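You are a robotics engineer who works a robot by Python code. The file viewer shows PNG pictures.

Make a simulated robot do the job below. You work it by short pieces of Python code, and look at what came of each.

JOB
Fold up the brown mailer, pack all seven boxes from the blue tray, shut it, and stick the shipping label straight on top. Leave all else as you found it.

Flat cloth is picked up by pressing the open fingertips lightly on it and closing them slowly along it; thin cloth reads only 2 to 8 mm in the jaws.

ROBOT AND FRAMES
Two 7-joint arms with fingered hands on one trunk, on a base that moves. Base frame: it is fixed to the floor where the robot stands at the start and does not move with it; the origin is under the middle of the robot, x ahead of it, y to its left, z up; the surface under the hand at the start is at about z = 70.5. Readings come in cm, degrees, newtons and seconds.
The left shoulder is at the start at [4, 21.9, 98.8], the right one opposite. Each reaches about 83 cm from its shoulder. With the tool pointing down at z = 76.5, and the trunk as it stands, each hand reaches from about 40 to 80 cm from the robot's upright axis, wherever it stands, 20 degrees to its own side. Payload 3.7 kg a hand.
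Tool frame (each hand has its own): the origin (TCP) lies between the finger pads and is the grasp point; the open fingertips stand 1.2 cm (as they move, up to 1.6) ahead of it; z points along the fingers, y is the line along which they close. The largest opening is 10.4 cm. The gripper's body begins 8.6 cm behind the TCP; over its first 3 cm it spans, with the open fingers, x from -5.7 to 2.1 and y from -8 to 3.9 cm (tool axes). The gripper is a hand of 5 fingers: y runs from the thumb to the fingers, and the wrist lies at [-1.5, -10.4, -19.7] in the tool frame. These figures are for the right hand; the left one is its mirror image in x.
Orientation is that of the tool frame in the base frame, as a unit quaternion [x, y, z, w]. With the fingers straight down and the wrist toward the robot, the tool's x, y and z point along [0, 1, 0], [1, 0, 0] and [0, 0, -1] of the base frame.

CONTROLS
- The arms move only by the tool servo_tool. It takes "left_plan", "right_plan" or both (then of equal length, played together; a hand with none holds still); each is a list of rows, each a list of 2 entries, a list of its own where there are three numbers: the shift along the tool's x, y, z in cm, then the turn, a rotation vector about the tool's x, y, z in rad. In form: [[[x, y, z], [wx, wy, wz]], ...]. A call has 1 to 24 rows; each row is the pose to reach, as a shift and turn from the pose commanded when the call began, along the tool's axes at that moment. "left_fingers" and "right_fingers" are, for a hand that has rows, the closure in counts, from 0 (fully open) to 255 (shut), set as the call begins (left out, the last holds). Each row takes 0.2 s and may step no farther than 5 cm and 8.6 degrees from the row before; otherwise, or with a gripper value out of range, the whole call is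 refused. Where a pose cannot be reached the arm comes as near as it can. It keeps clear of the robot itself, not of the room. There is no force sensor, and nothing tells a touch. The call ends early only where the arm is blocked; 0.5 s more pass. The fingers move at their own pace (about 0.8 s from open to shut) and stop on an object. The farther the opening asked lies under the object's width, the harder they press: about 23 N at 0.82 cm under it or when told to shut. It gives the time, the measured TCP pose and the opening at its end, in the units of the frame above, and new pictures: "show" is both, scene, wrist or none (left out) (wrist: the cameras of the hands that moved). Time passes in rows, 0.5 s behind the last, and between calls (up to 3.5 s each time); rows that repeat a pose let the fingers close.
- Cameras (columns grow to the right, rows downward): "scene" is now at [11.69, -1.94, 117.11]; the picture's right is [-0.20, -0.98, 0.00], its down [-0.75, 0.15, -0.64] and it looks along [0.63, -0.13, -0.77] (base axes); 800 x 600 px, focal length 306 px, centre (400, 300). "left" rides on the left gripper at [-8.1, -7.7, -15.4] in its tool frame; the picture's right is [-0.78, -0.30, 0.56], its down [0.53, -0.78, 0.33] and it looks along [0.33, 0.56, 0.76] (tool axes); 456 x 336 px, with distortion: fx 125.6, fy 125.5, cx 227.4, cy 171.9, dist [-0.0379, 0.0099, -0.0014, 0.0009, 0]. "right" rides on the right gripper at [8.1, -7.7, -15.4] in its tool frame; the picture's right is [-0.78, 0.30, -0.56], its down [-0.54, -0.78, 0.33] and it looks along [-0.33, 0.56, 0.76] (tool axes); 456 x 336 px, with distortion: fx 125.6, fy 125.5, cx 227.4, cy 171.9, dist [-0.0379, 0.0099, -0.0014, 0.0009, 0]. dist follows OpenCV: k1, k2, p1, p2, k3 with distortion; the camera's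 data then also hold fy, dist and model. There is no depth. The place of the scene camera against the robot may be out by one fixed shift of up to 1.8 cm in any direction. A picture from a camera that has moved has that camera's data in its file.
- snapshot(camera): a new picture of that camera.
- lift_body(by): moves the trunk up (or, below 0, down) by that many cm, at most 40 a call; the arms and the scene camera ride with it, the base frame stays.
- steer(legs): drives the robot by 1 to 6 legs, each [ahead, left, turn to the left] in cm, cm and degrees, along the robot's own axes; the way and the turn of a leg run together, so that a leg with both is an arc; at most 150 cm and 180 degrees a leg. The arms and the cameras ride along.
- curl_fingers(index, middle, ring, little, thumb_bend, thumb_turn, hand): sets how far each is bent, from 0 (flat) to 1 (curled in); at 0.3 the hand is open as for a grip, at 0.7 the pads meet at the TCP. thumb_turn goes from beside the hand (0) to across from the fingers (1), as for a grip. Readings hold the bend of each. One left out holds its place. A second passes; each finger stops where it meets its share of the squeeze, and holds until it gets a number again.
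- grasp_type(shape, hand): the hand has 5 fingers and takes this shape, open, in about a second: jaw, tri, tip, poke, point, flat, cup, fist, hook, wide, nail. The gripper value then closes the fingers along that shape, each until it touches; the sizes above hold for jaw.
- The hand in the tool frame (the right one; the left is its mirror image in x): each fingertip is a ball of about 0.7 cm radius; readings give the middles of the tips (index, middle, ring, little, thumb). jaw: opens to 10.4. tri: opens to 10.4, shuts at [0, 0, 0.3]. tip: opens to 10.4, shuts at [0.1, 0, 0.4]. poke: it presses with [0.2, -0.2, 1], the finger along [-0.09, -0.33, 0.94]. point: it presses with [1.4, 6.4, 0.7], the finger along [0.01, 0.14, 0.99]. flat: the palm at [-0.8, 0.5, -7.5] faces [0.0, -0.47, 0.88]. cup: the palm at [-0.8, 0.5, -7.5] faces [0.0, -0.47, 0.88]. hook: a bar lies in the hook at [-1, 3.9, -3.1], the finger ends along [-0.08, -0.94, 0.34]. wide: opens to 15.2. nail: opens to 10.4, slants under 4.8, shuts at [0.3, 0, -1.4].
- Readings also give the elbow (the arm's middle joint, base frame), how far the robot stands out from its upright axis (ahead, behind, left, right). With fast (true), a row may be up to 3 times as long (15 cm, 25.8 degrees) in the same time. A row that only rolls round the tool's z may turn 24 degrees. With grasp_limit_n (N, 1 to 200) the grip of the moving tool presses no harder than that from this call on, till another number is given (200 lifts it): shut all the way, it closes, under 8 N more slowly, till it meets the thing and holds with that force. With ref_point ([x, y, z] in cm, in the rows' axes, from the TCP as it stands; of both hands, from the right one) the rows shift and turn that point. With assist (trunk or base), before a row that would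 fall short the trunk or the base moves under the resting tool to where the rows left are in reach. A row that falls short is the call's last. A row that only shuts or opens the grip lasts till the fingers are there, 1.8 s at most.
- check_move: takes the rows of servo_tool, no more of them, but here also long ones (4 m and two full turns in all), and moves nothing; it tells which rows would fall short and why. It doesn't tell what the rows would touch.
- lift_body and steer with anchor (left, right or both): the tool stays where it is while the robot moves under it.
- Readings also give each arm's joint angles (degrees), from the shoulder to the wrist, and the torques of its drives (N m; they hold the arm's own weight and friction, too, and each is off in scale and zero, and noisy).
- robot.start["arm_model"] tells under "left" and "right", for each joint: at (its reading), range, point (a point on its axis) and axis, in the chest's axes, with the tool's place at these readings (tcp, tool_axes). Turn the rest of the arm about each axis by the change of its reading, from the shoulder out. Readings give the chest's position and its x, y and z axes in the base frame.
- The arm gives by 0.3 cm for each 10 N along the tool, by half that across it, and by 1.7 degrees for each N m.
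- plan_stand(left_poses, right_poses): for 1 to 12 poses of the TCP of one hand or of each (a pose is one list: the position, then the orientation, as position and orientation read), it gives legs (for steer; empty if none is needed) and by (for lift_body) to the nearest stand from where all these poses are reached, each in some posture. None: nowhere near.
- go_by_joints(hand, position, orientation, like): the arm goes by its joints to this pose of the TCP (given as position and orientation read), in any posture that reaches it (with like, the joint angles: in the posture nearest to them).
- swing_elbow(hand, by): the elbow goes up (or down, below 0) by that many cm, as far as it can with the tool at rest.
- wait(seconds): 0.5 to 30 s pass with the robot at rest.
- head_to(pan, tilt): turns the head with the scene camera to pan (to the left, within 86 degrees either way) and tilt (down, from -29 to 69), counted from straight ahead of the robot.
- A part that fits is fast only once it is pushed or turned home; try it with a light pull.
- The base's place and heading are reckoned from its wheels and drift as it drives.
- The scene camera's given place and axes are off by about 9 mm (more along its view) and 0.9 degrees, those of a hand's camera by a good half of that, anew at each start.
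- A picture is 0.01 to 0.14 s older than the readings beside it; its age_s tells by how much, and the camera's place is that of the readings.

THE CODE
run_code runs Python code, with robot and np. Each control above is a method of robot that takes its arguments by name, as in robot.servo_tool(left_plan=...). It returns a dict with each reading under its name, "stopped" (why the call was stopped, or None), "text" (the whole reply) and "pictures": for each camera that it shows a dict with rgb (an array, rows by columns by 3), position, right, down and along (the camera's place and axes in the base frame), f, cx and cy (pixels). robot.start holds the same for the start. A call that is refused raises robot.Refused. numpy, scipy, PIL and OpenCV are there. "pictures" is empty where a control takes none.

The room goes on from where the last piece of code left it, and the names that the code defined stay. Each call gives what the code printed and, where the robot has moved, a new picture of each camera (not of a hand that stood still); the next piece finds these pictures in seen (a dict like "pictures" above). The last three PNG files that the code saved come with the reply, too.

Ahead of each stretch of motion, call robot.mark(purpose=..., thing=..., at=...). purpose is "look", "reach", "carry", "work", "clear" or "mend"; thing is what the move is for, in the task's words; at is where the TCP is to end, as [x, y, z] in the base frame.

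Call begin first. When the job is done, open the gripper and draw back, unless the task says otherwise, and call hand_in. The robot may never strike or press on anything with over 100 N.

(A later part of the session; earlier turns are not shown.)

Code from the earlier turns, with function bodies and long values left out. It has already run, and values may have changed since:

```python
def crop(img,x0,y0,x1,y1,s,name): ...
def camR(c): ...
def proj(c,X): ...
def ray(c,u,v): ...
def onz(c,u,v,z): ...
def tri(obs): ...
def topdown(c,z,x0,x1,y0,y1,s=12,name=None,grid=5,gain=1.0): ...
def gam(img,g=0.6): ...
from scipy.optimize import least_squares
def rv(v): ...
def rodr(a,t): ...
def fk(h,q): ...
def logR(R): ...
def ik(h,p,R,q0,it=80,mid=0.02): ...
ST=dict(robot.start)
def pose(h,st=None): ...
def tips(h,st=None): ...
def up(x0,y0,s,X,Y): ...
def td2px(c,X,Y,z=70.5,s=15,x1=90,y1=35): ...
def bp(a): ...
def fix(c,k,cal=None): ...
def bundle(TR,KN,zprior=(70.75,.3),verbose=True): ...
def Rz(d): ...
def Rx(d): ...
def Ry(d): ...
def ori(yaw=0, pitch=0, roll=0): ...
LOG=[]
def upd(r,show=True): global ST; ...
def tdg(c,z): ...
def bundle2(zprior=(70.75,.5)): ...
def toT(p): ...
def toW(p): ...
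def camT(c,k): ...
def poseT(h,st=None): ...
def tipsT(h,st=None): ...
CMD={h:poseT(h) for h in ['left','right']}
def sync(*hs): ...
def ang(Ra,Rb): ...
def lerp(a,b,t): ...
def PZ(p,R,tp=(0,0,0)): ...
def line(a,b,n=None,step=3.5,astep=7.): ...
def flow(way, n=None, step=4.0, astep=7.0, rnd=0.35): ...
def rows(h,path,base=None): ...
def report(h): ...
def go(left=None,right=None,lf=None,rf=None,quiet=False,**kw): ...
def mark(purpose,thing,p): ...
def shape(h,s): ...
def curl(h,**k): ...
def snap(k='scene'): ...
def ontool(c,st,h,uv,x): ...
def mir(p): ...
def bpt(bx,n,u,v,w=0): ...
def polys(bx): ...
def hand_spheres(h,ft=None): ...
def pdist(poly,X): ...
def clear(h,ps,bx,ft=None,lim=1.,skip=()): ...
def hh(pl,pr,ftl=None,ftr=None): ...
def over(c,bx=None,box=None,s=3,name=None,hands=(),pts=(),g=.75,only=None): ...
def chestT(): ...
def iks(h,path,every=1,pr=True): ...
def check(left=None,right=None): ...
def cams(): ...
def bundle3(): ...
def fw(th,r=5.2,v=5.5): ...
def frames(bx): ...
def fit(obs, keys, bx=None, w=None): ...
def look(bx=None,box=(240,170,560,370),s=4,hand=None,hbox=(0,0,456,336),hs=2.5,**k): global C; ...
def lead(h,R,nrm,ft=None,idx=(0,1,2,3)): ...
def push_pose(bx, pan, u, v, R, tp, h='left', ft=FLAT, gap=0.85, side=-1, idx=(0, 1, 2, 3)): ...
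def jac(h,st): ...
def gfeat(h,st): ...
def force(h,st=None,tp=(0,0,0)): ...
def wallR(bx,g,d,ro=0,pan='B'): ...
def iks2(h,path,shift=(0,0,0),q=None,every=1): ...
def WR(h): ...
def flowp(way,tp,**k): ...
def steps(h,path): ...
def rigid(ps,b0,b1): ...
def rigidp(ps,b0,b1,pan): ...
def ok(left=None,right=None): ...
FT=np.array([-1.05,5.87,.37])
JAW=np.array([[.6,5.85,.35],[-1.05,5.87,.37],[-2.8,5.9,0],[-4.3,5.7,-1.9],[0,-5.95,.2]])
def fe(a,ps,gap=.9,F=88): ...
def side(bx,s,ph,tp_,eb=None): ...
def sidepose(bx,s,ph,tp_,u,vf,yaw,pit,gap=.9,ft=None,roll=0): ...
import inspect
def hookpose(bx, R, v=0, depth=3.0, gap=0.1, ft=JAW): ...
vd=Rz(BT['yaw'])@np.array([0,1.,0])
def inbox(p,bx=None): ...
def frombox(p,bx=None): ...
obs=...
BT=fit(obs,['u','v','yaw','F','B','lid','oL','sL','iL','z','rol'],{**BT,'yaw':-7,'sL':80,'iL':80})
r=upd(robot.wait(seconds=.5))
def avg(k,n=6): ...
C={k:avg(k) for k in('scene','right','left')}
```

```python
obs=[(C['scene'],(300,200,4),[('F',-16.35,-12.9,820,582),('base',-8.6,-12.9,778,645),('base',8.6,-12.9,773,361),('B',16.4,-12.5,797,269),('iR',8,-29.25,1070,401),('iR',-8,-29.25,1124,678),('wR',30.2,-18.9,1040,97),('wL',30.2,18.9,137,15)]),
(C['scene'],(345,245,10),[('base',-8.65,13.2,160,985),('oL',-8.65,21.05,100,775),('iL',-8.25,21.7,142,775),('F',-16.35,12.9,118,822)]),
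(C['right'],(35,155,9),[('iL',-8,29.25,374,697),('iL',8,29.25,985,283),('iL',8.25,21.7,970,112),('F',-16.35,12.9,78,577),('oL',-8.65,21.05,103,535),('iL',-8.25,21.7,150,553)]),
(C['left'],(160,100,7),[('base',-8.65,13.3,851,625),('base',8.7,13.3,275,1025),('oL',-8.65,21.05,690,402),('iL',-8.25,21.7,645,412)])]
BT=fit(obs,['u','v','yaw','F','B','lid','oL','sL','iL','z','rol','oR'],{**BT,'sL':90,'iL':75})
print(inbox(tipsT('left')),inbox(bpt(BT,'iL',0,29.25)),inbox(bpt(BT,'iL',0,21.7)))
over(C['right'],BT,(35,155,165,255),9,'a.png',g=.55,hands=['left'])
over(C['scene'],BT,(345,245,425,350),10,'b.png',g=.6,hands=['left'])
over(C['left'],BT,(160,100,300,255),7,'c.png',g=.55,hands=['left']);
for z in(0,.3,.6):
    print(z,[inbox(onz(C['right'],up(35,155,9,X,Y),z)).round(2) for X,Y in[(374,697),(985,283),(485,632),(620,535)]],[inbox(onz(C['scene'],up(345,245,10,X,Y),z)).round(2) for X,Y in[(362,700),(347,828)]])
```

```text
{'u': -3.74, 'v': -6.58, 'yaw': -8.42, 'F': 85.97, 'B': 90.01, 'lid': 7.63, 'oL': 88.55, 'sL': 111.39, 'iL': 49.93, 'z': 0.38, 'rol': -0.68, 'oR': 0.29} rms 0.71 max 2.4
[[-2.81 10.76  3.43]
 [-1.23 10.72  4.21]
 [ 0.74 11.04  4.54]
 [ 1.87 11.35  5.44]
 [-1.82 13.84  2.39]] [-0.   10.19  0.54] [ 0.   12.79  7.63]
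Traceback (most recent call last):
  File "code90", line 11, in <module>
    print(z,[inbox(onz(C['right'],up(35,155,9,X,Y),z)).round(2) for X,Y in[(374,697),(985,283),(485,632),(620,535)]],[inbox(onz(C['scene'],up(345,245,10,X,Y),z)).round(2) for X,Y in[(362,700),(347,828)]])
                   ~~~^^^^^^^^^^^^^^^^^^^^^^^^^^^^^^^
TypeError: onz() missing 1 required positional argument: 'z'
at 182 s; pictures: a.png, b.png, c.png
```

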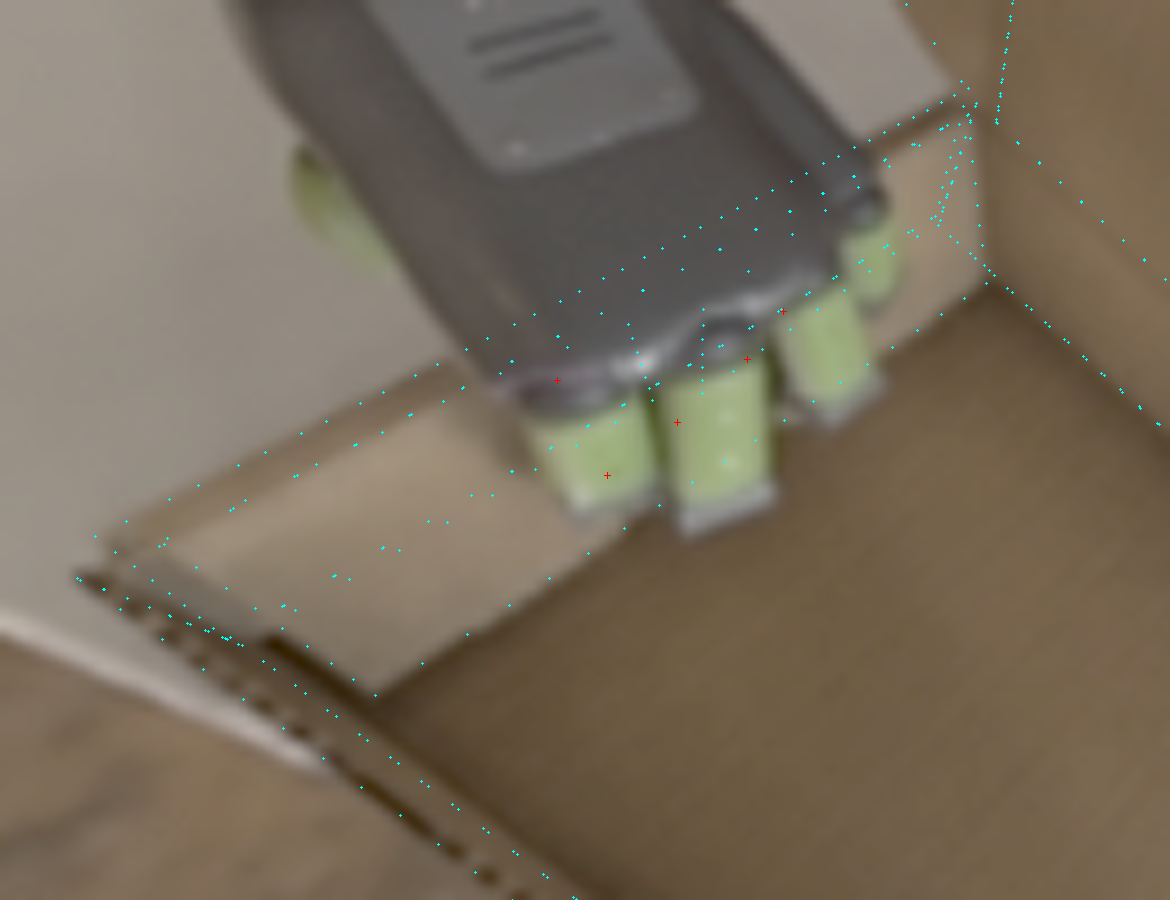

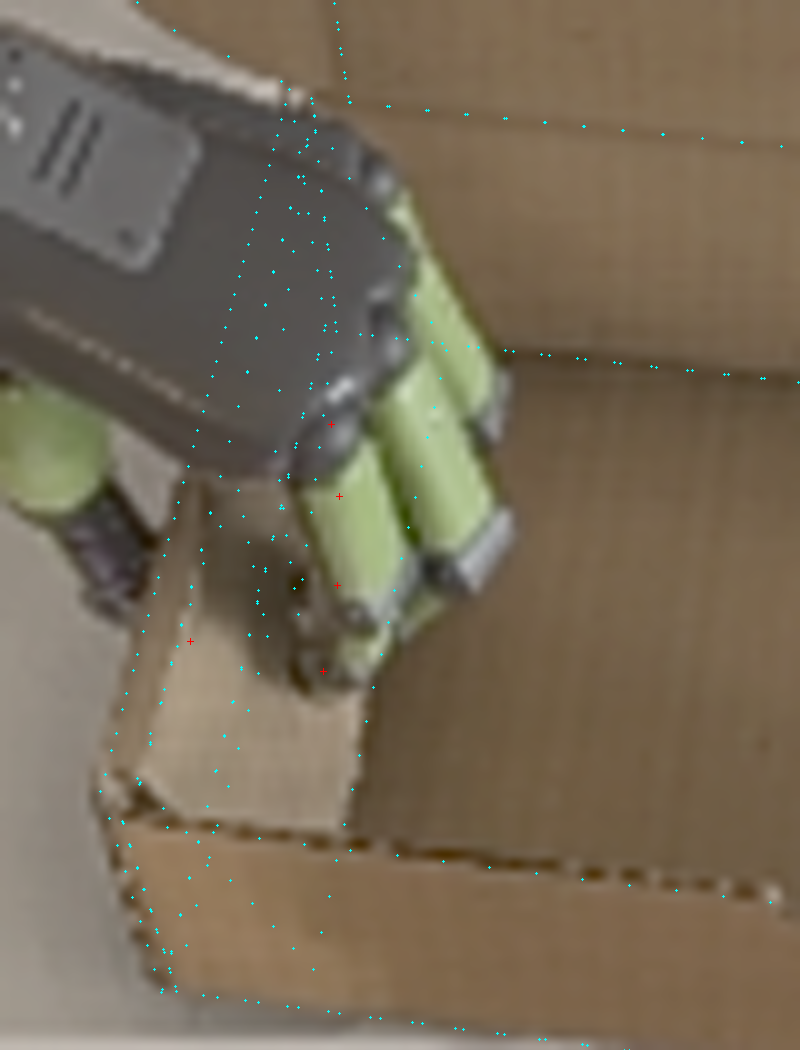

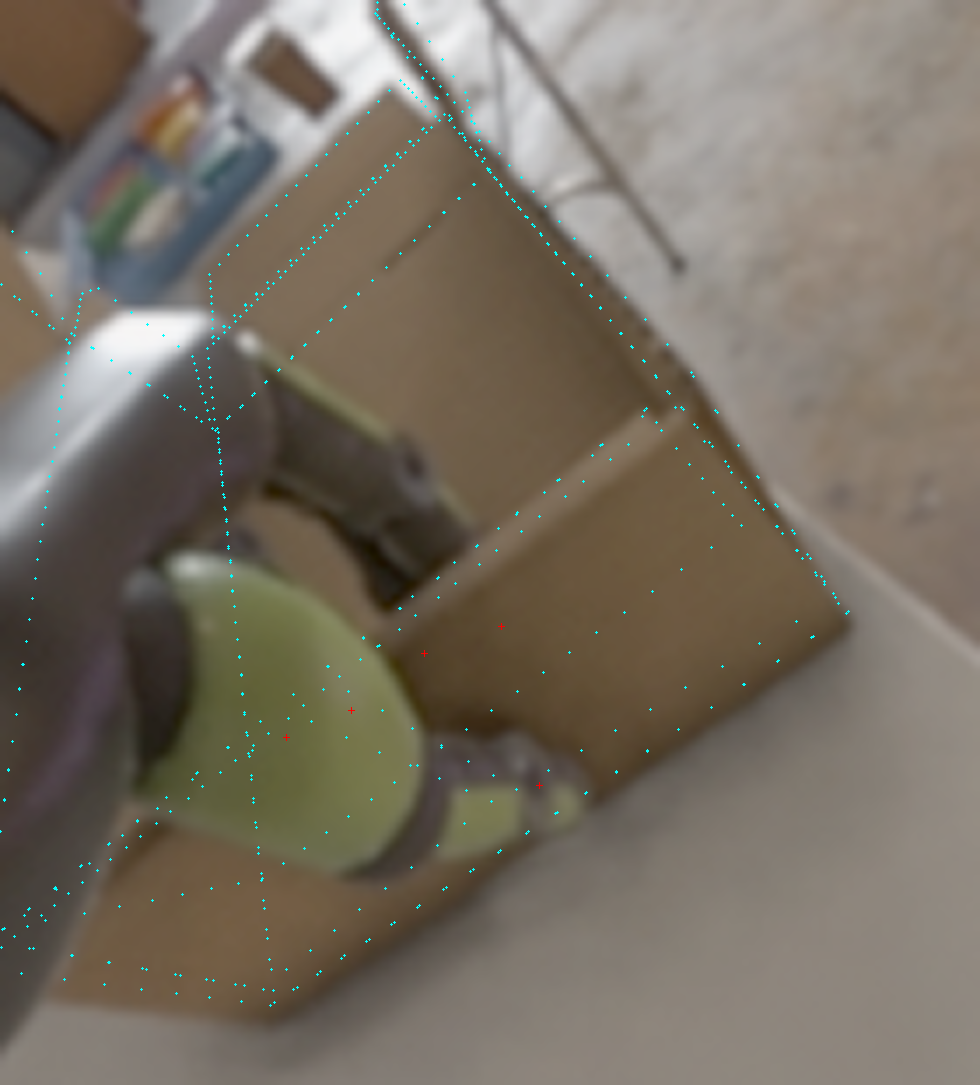

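```python
BT.update(z=0.,rol=0.,oR=0.)
Rh=ori(BT['yaw']+6,3)
hold=PZ(frombox([-1.1,-1.6,-0.4]),Rh,FT)
c0=CMD['right']
w=[c0,(c0[0]+[0.6,0,4.6],c0[1]),(np.array([-5.5,-9.5,32.]),ori(5,8)),(hold[0]+[1.0,-.3,15],Rh),(hold[0]+[0,0,3],Rh)]
path=flow(w,step=4.4)+[(hold[0]+[0,0,1.2],Rh),hold]
for p in path: print(p[0].round(1),clear('right',p,BT,JAW,1.2),hh(CMD['left'],p,None,JAW))
iks('right',path,every=2);print(ok(right=path),steps('right',path))
```

```text
[ -0.8 -11.2  31.4] [] (np.float64(22.2), 'palm', 'th')
[ -3.9 -10.1  32.3] ['tuck/idx 0.7'] (np.float64(22.2), 'palm', 'idx')
[-6.1 -9.1 28.9] ['tuck/lit 0.4'] (np.float64(18.7), 'palm', 'idx')
[-7.3 -8.5 24.9] [] (np.float64(15.2), 'palm', 'idx')
[-8.3 -7.9 20.8] [] (np.float64(12.2), 'palm', 'idx')
[-9.3 -7.4 16.6] [] (np.float64(10.0), 'palm', 'idx')
[-10.   -7.   12.5] [] (np.float64(7.3), 'midP', 'idx')
[-10.4  -6.8   8.2] [] (np.float64(5.9), 'midP', 'idx')
[-10.7  -6.8   4.6] ['F/thP 1.0'] (np.float64(5.7), 'midP', 'idx')
[-10.9  -6.7   2.7] ['F/thP 0.0'] (np.float64(5.7), 'midP', 'idxP')
[-10.9  -6.7   0.9] ['base/mid -0.0', 'F/thP -1.0', 'table/mid 0.1'] (np.float64(6.0), 'midP', 'idxP')
[-10.9  -6.7  -0.3] ['base/rng -0.8', 'F/thP -1.1', 'table/mid -1.1'] (np.float64(6.3), 'midP', 'idxP')
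0 e0.0 m22(j4) [103.  44. -85. 122.  59. -81.  72.] elbow [-22. -43.  44.]
2 e0.0 m15(j4) [110.  39. -93. 129.  64. -85.  88.] elbow [-21. -41.  48.]
4 e0.0 m12(j4) [ 101.   34. -100.  132.   53.  -88.  101.] elbow [-19. -38.  44.]
6 e0.0 m13(j4) [  84.   31. -101.  131.   38.  -93.  106.] elbow [-17. -37.  36.]
8 e0.0 m18(j4) [ 57.  32. -90. 126.  17. -96.  93.] elbow [-22. -37.  24.]
10 e0.0 m21(j6) [ 36.  30. -74. 122.   3. -94.  78.] elbow [-28. -36.  16.]
11 e0.0 m23(j6) [ 26.  27. -65. 120.  -3. -92.  70.] elbow [-32. -35.  13.]
True (np.float64(4.28), np.float64(3.36), 12)
at 184 s; pictures: scene
```

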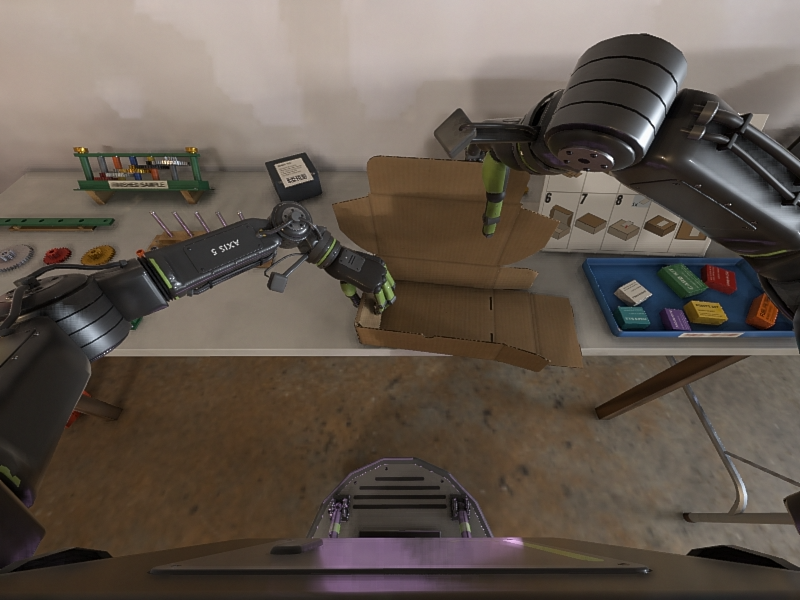

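```python
hold=PZ(frombox([-2.5,-1.4,-0.4]),Rh,FT)
w=[c0,(c0[0]+[0.6,0,5.0],c0[1]),(np.array([-6.8,-9.5,33.]),ori(5,8)),(hold[0]+[2.0,-.3,15],Rh),(hold[0]+[0,0,3],Rh)]
path=flow(w,step=4.5)+[(hold[0]+[0,0,1.2],Rh),hold]
for p in path: print(p[0].round(1),clear('right',p,BT,JAW,1.2))
if ok(right=path):
    mark('reach','mailer base, to hold it',hold[0])
    go(right=path);report('left');print(ST['left_fingertips'],ST['left_gripper_width'])
    look(None,hand=['right','left'],box=(300,200,600,420),s=4)
```

```text
[ -0.9 -11.2  31.3] []
[ -3.3 -10.5  33.2] []
[-6.5 -9.4 31.5] ['tuck/rng 0.9']
[-7.8 -8.7 27.7] []
[-8.5 -8.  23.8] []
[-9.3 -7.4 19.8] []
[-10.   -6.9  15.9] []
[-10.7  -6.6  11.9] []
[-11.4  -6.4   7.9] []
[-11.9  -6.3   4.5] []
[-12.2  -6.3   2.7] []
[-12.2  -6.3   0.9] ['base/mid -0.0', 'F/thP 0.3', 'table/mid 0.1']
[-12.2  -6.3  -0.3] ['base/rng -0.8', 'F/thP -0.5', 'table/mid -1.1']
right T [-12.29  -6.18   0.64] err [-0.04  0.12  0.98] rot err [ 0.01 -2.04  0.02] w 9.5 q [  58.   30. -101.  123.   11.  -93.  102.] tau [5.39, 1.76, 1.14, 0.32, 1.08, 0.32, -0.2]
left T [-3.98  4.78  3.82] err [0.18 0.15 0.32] rot err [ 0.51 -0.38 -0.18] w 2.04 q [ 63.  32. -79.  76. -63.  62. 102.] tau [13.1, 1.88, 4.5, 3.1, 0.18, 0.26, 0.11]
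[[-0.91, 0.25, -0.04], [0.8, 0.24, -0.78], [2.69, -0.24, -1.15], [3.66, -0.49, -2.13], [-0.16, -3.03, 0.63]] 2.04
at 191 s; pictures: scene, right, a.png, b.png, c.png
```

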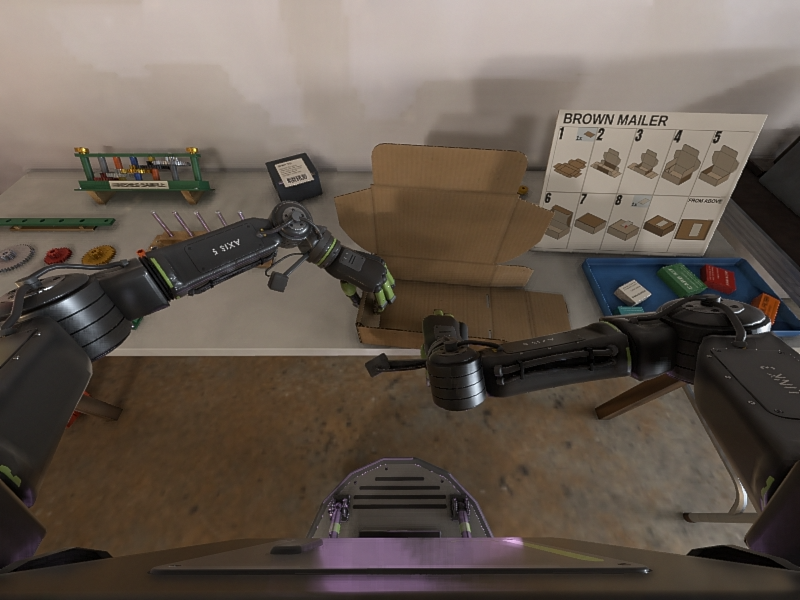

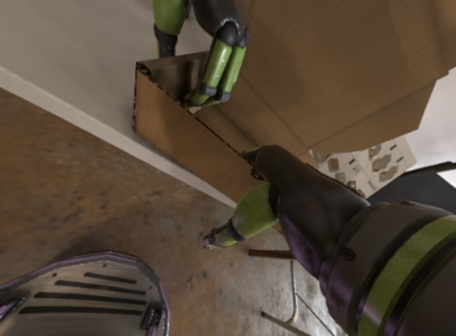

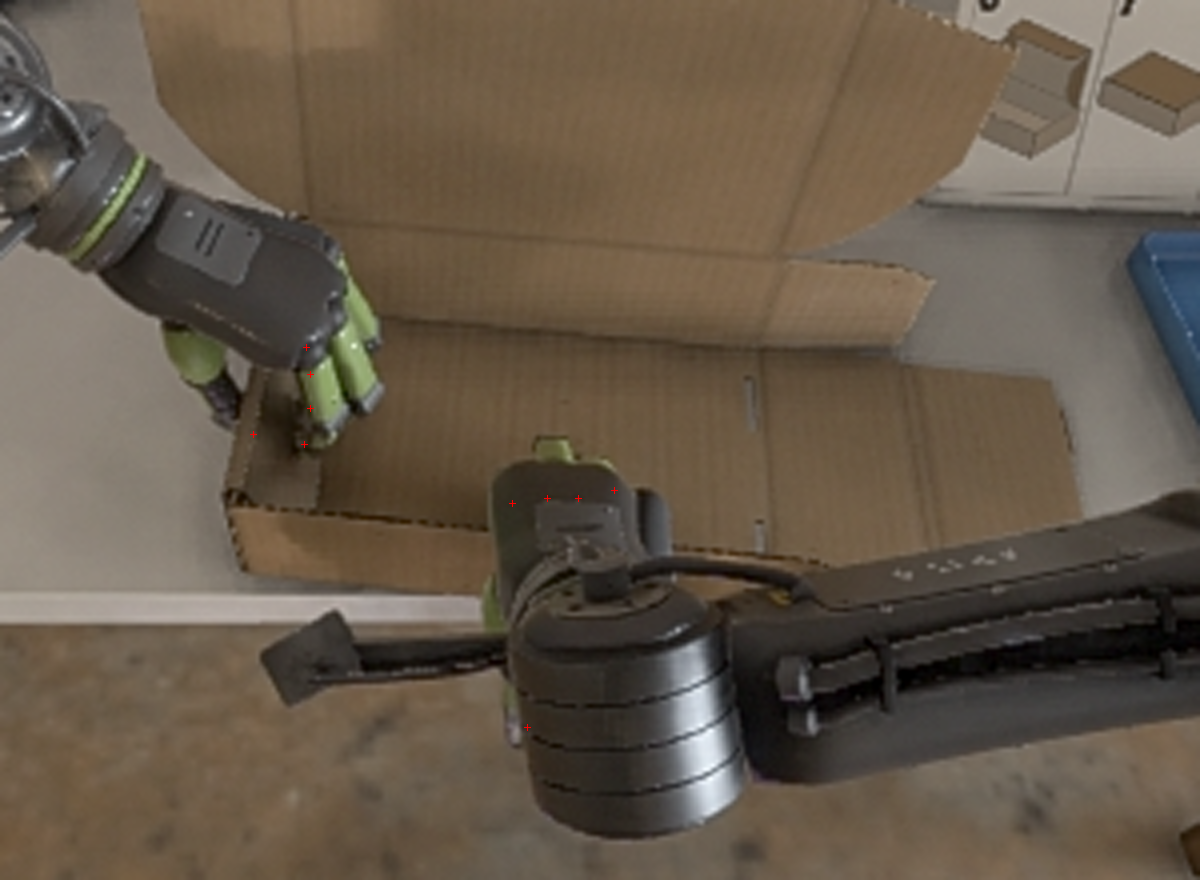

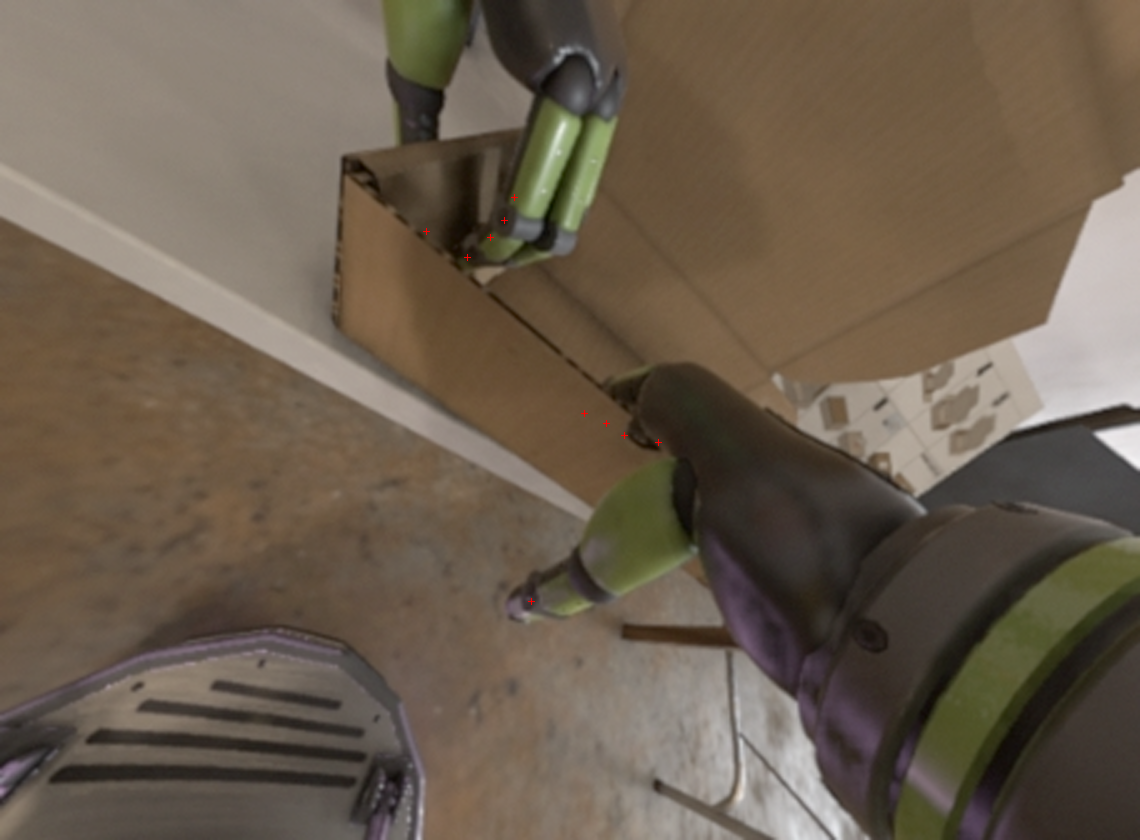

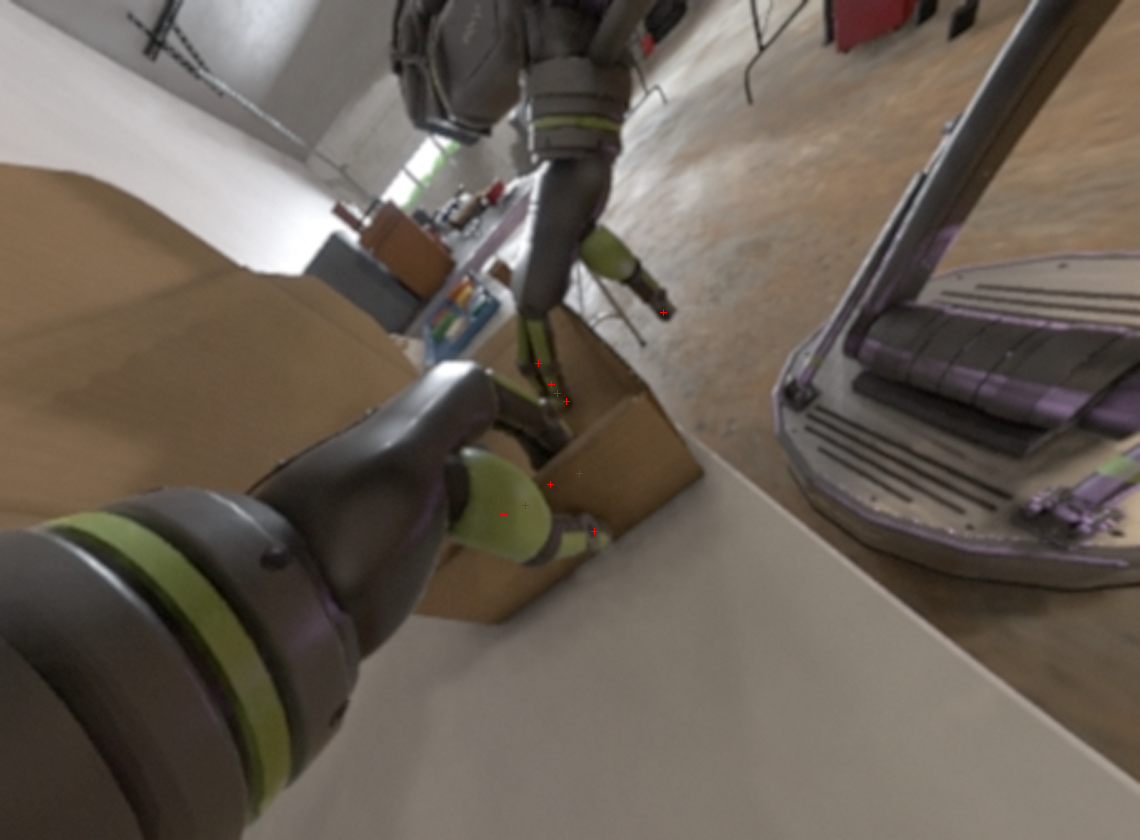

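```python
l0=CMD['left'];l1=(l0[0]+[0,0,1.1]+vd*.3,l0[1])
mark('work','mailer left inner wall',l1[0])
r=go(left=line(l0,l1,3)+[l1])
print(ST['left_bend'],ST['left_fingertips'],ST['left_gripper_width']);report('right');print(r['text'][:100],set(r)-set(LOG[-3]))
look(None,hand=['right','left'],box=(300,200,600,420),s=4,hbox=(100,0,330,260),hs=3.5)
```

```text
left T [-4.07  5.05  4.34] err [ 0.02  0.13 -0.26] rot err [ 0.13  0.06 -0.1 ] w 2.06 q [ 63.  33. -79.  77. -62.  62. 102.] tau [21.2, 0.97, 9.98, 4.9, 1.99, -0.05, 0.22]
[0.72, 0.75, 0.76, 0.78, 0.7, 0.99] [[-1.11, 0.29, -0.11], [0.91, 0.13, -0.83], [2.69, -0.39, -1.27], [3.6, -0.77, -2.36], [-0.23, -3.2, 0.58]] 2.06
right T [-12.12  -6.11   0.63] err [0.13 0.19 0.97] rot err [-0.02 -2.36  0.18] w 9.48 q [  58.   30. -101.  123.   10.  -93.  102.] tau [4.72, 3.05, -0.03, 0.26, 1.82, 0.13, -0.24]
time: 192.2
left_position: [40.03, -10.2, 75.04]
left_orientation: [0.992, -0.064, -0.008, 0.112]
le {"left joints allow a turn about the tool's z of", 'pictures'}
at 194 s; pictures: scene, left, a.png, b.png, c.png
```

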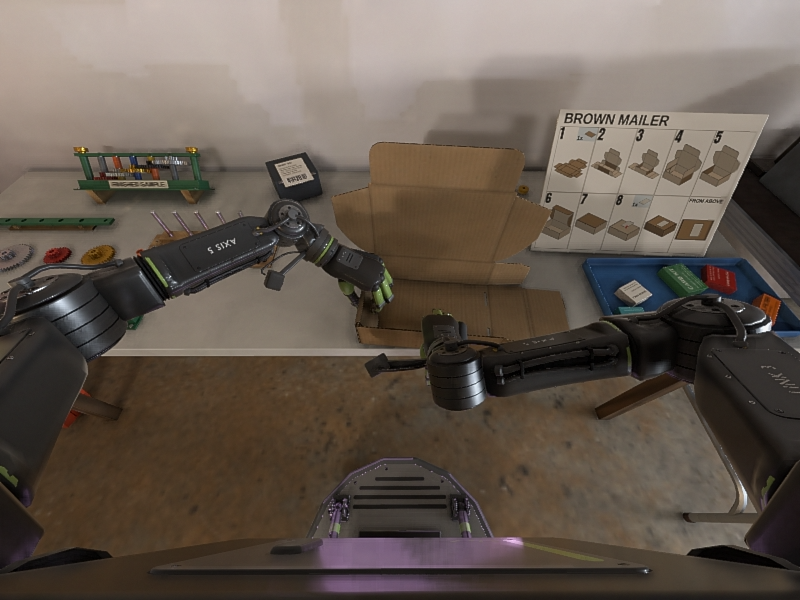

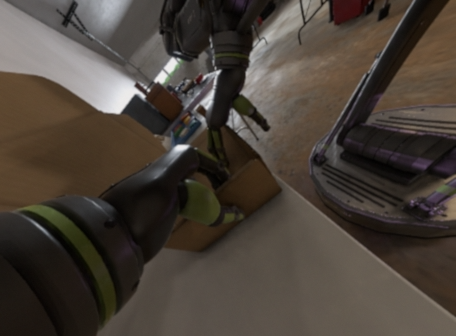

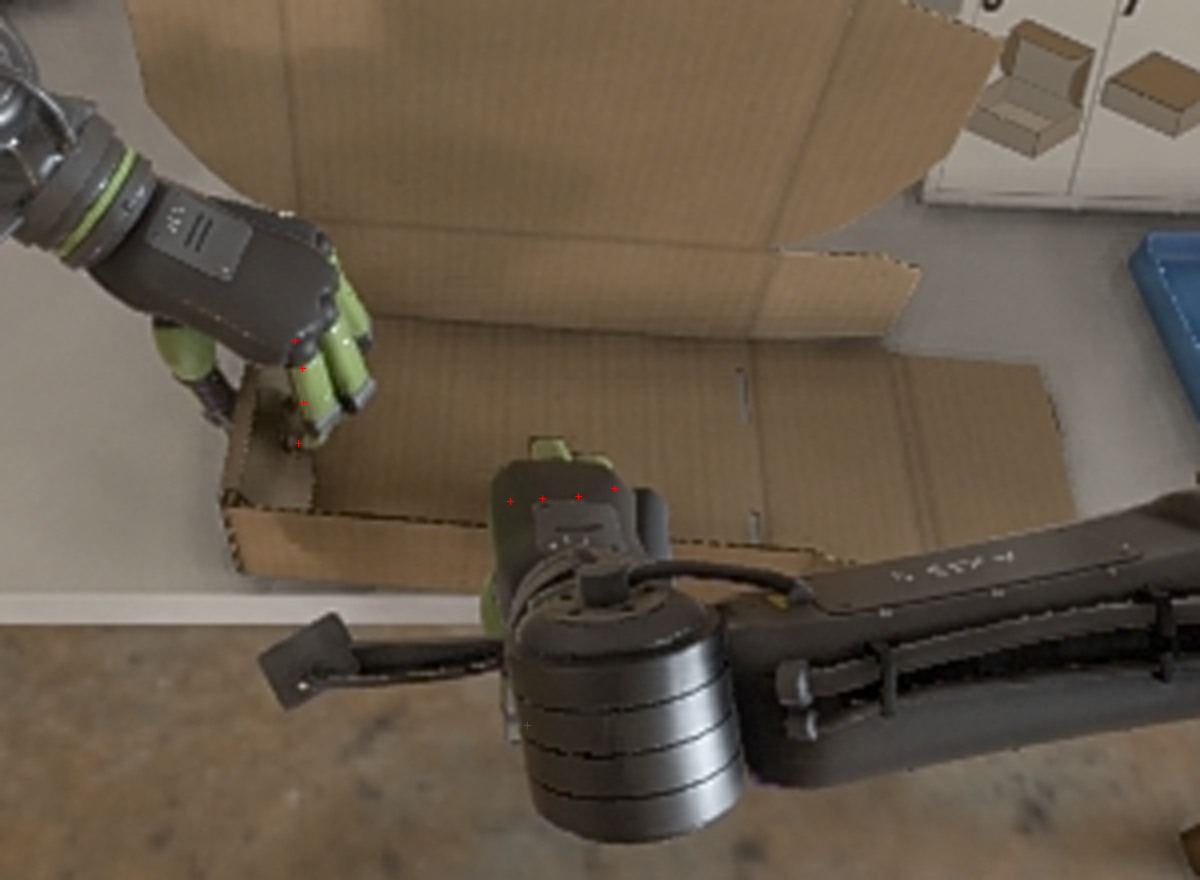

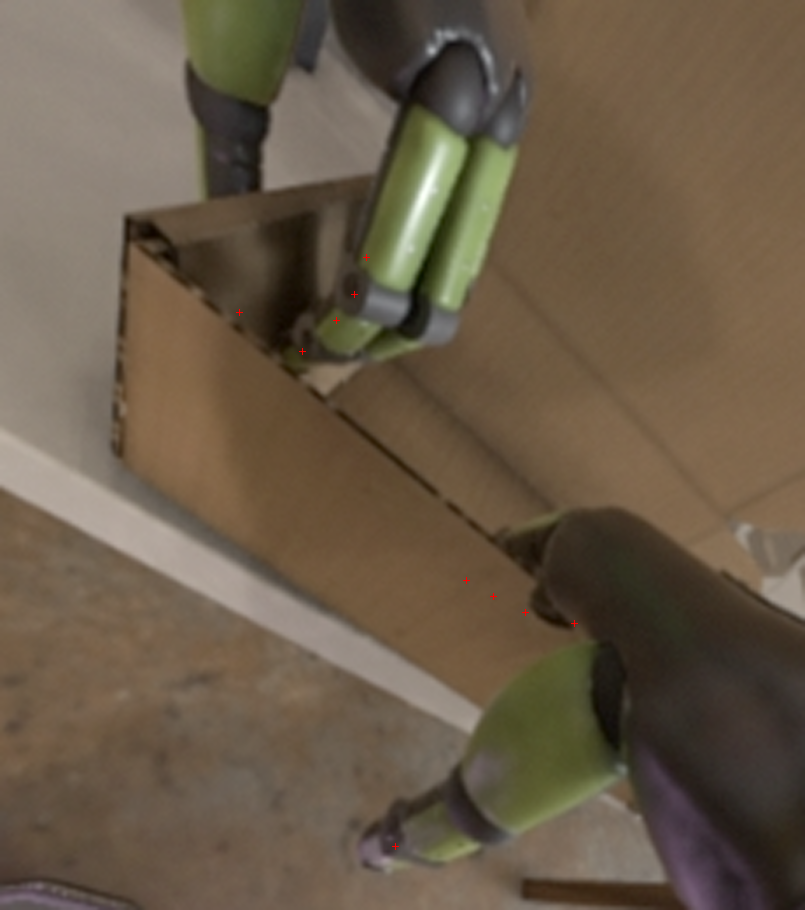

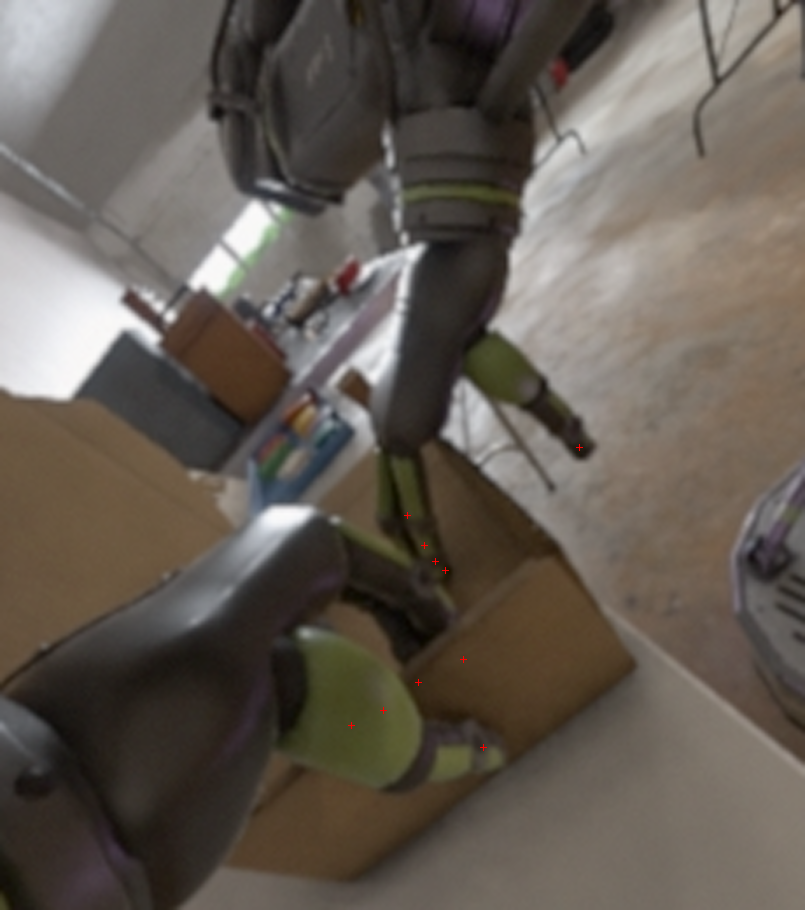

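```python
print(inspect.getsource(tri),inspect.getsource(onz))
pL,RL=poseT('left')
def tri2(c1,cr1,a,c2,cr2,b):
    s=least_squares(lambda X:np.r_[proj(c1,X)[0]-up(*cr1,*a),proj(c2,X)[0]-up(*cr2,*b)],np.array([-4,5,6.]));return s.x,np.abs(s.fun).max()
for a,b in[((230,95),(428,755)),((245,30),(355,705)),((440,85),(335,565)),((370,298),(415,570))]:
    X,e=tri2(C['right'],(100,0,3.5),a,C['left'],(100,0,3.5),b);print((X-pL)@RL,round(e,1))
obs=[(C['scene'],(300,200,4),[('F',-16.35,-12.9,815,550),('base',8.6,-12.9,748,339),('B',16.4,-12.5,779,250),('iR',8,-29.25,1037,365),('wR',30.2,-18.9,1003,38),('base',-8.65,13.2,240,573),('oL',-8.65,21.05,222,492),('F',-16.35,12.9,228,505)]),
(C['right'],(100,0,3.5),[('base',-8.65,13.2,118,457),('oL',-8.65,21.05,128,217),('iL',-8.25,21.7,172,243),('F',-16.35,12.9,135,238),('B',16.4,-12.5,733,520)]),
(C['left'],(100,0,3.5),[('base',-8.65,13.3,636,663),('base',8.7,13.3,350,880),('oL',-8.65,21.05,556,560),('iL',-8.25,21.7,531,557)])]
BT=fit(obs,['u','v','yaw','F','B','lid','oL','sL','z'],BT)
print(inbox(tipsT('left')),inbox(pL))
over(C['right'],BT,(100,0,330,260),3.5,'a.png',hands=['left']);
```

```text
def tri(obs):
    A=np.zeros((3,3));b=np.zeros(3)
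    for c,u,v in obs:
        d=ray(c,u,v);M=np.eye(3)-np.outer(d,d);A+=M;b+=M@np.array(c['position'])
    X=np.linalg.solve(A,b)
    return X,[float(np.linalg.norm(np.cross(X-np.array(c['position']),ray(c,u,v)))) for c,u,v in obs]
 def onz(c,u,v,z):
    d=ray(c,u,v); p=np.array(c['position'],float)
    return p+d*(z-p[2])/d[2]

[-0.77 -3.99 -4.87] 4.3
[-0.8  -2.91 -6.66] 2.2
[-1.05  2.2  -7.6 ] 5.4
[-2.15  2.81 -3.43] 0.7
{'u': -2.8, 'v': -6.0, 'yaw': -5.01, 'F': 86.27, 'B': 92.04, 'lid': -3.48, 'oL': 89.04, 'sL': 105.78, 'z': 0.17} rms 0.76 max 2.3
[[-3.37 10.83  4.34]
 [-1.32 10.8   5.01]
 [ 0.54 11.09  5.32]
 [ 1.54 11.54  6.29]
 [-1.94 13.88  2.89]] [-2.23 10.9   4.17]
at 194 s; pictures: a.png
```

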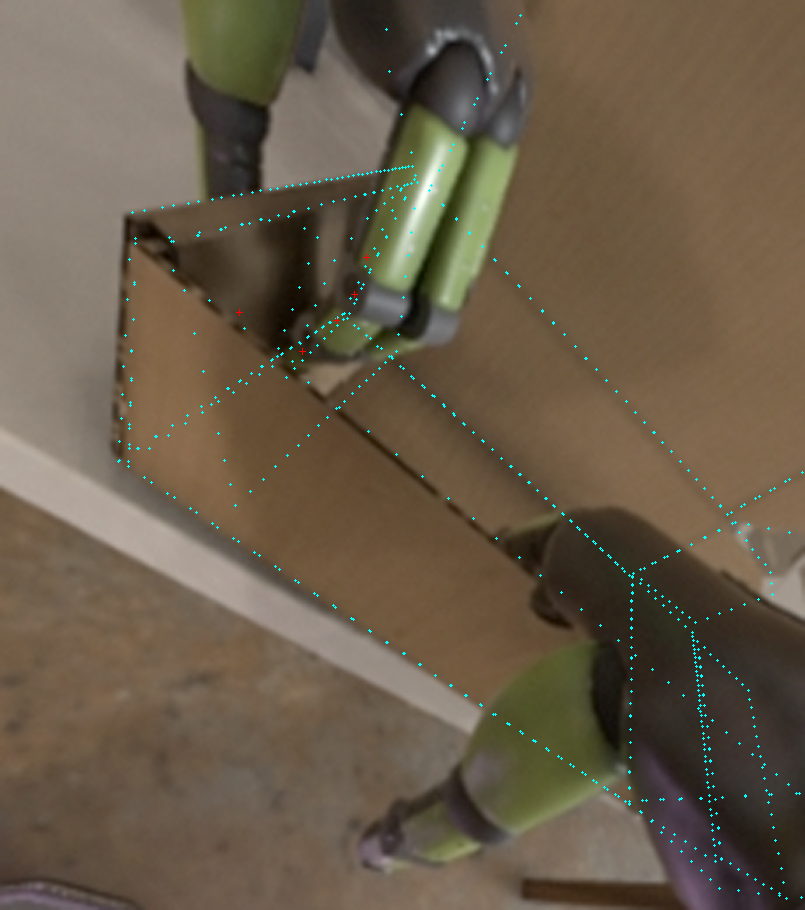

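```python
BT['z']=0.
y0=BT['yaw']-90
pl=[(frombox(p),ori(y0+dy,pt)) for p,dy,pt in[((-2.1,11.6,4.0),-7,11),((-1.7,11.9,3.0),-4.5,7.5),((-1.2,12.0,2.1),-2,4),((-0.9,12.2,1.75),-1,1)]]
print(steps('left',pl),ok(left=pl))
mark('mend','mailer left inner wall',pl[-1][0])
go(left=pl,lf=170)
print(ST['left_bend'],ST['left_fingertips'],ST['left_gripper_width']);print(inbox(tipsT('left')))
look(None,hand=['right','left'],box=(300,200,600,420),s=4,hbox=(100,0,330,260),hs=3.5)
```

```text
(np.float64(1.12), np.float64(4.3), 4) True
left T [-2.51  6.48  1.85] err [0.12 0.25 0.1 ] rot err [-0.04 -0.09  0.32] w 3.7 q [ 67.  32. -86.  80. -75.  55. 119.] tau [16.46, 0.76, 6.32, 2.35, 0.23, -0.25, 0.07]
[0.56, 0.57, 0.5, 0.56, 0.55, 1.0] [[-0.74, 2.57, 0.32], [0.9, 2.47, 0.27], [2.62, 3.34, 0.09], [4.21, 2.81, -1.16], [-0.02, -2.68, 0.3]] 3.7
[[-1.57  9.89  1.58]
 [ 0.07  9.97  1.63]
 [ 1.78  9.09  1.82]
 [ 3.37  9.62  3.07]
 [-0.79 15.13  1.5 ]]
at 199 s; pictures: scene, left, a.png, b.png, c.png
```

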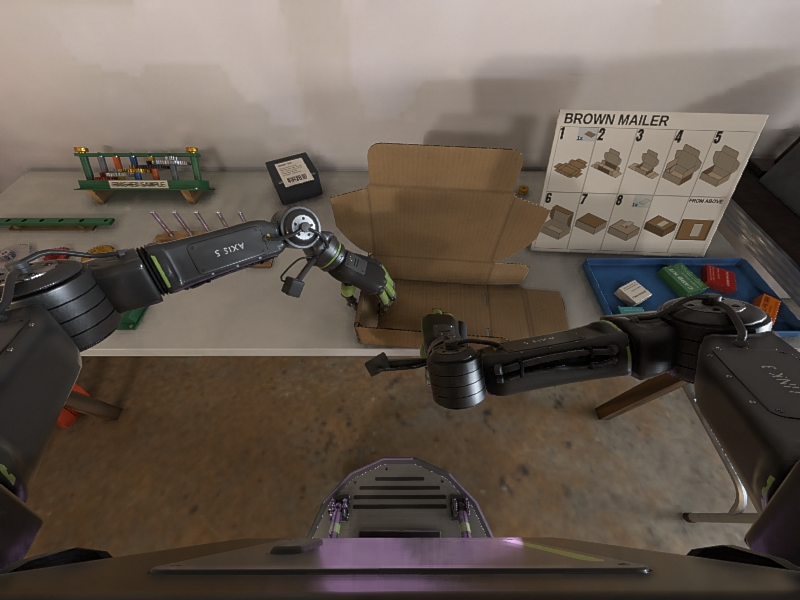

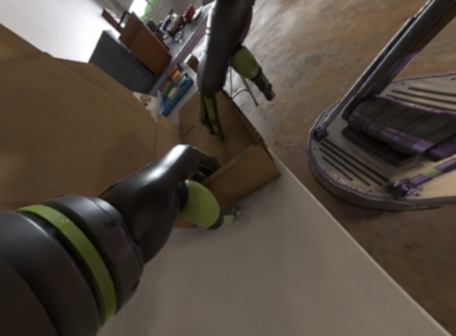

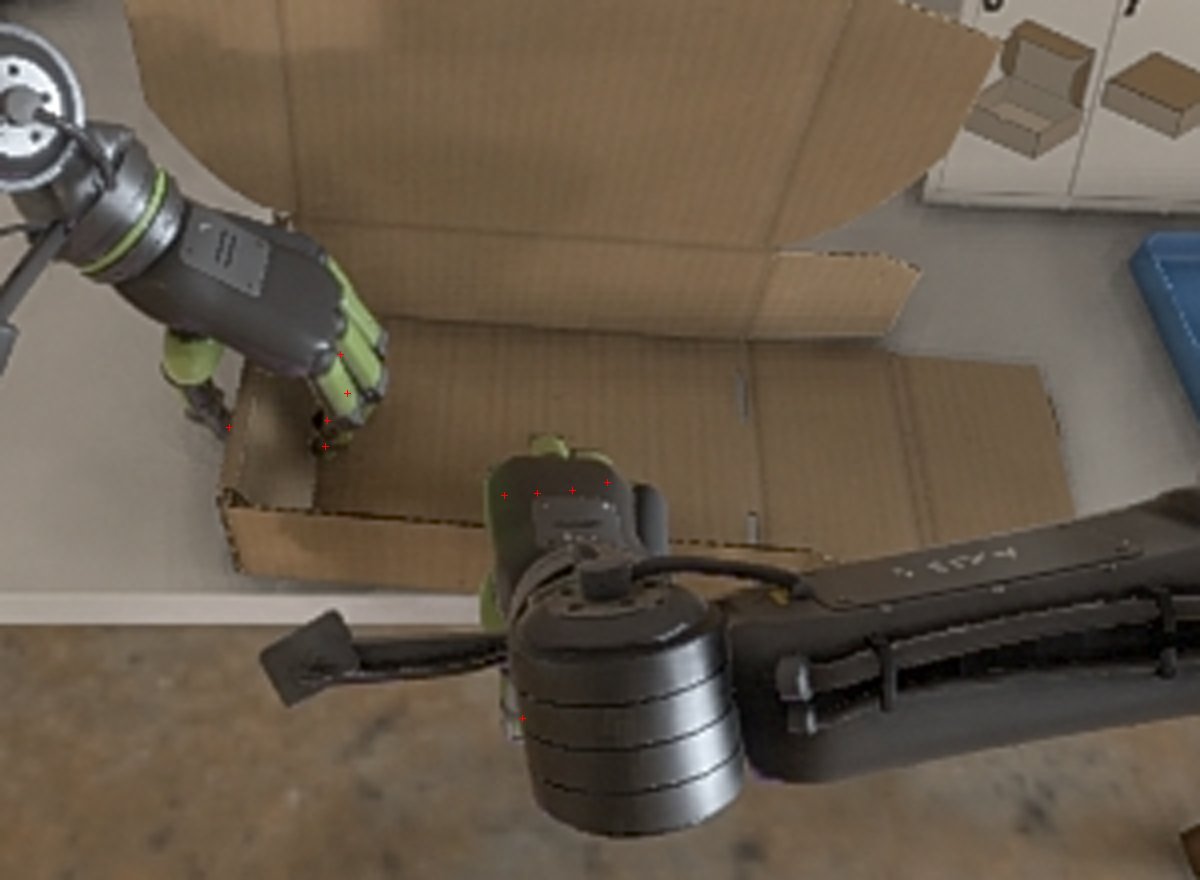

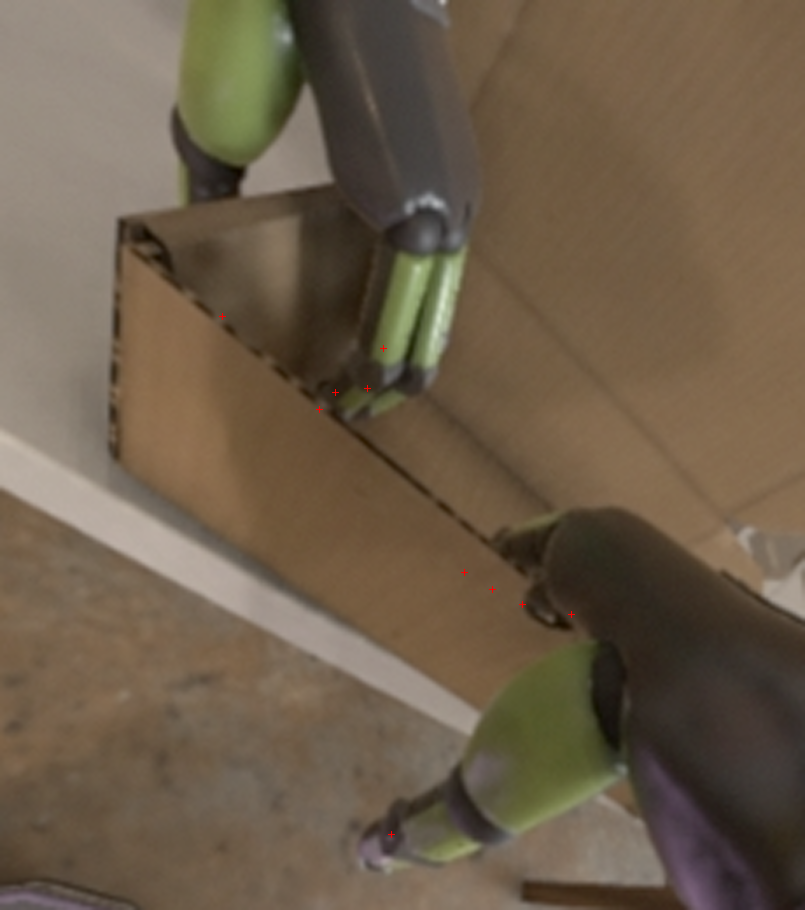

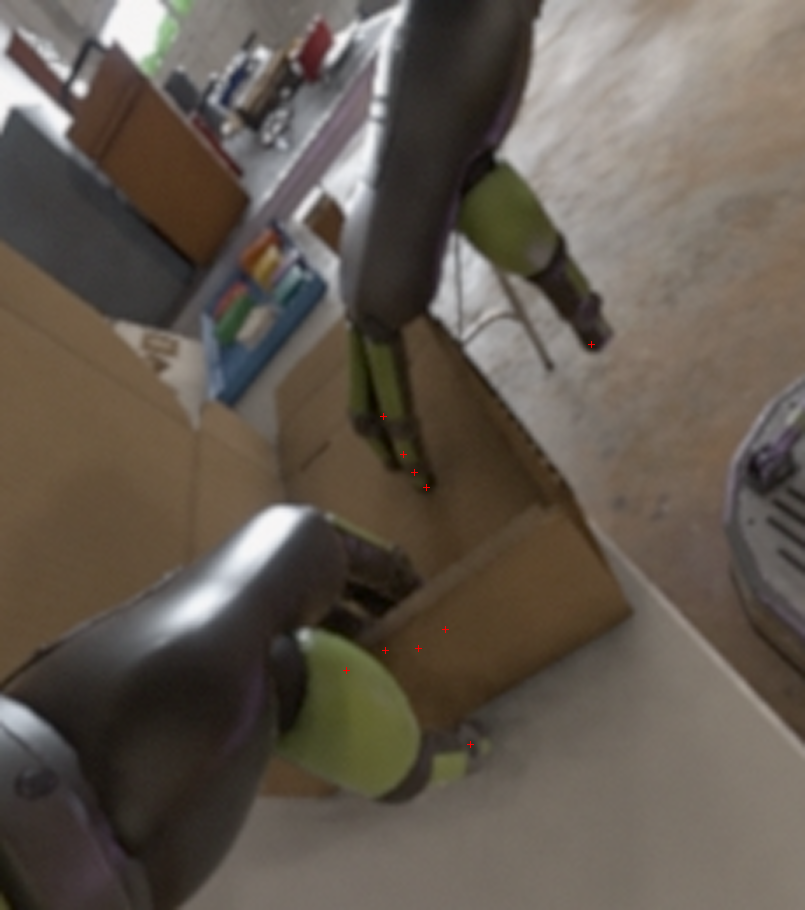

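```python
mark('work','mailer left inner wall',CMD['left'][0])
r=curl('left',index=.8,middle=.8,ring=.8,thumb_bend=.75)
r=upd(robot.wait(seconds=1))
print(ST['left_bend'],ST['left_fingertips'],ST['left_gripper_width']);print(inbox(tipsT('left')));report('left');print(r['text'][:200])
look(None,hand=['right','left'],box=(300,200,600,420),s=4,hbox=(100,0,330,260),hs=3.5)
```

```text
left [0.71, 0.71, 0.71, 0.57, 0.68, 1.0] [[-0.84, 1.04, 0.08], [1.03, 0.97, -0.09], [2.9, 0.93, -0.4], [4.36, 2.66, -1.18], [-0.04, -1.03, 0.29]]
[0.71, 0.72, 0.71, 0.57, 0.69, 1.0] [[-0.86, 0.79, -0.02], [1.03, 0.75, -0.16], [2.86, 0.68, -0.48], [4.37, 2.73, -1.19], [0.01, -1.17, 0.32]] 0.6
[[-1.93 11.89  1.66]
 [-0.04 11.91  1.79]
 [ 1.79 11.96  2.11]
 [ 3.28  9.89  2.83]
 [-1.04 13.83  1.3 ]]
left T [-2.75  6.71  1.63] err [-0.12  0.48 -0.12] rot err [0.34 0.21 0.21] w 0.6 q [ 67.  32. -86.  80. -75.  55. 119.] tau [17.72, -1.45, 8.64, 3.84, 1.1, -0.84, 0.08]
time: 201.7
left_position: [41.12, -8.38, 72.33]
left_orientation: [1.0, 0.015, -0.002, 0.006]
left_gripper_width: 0.6
left_shape: fingers
left_bend: [0.71, 0.72, 0.71, 0.57, 0.69, 1.0]
left_fingertip
at 203 s; pictures: scene, left, a.png, b.png, c.png
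```

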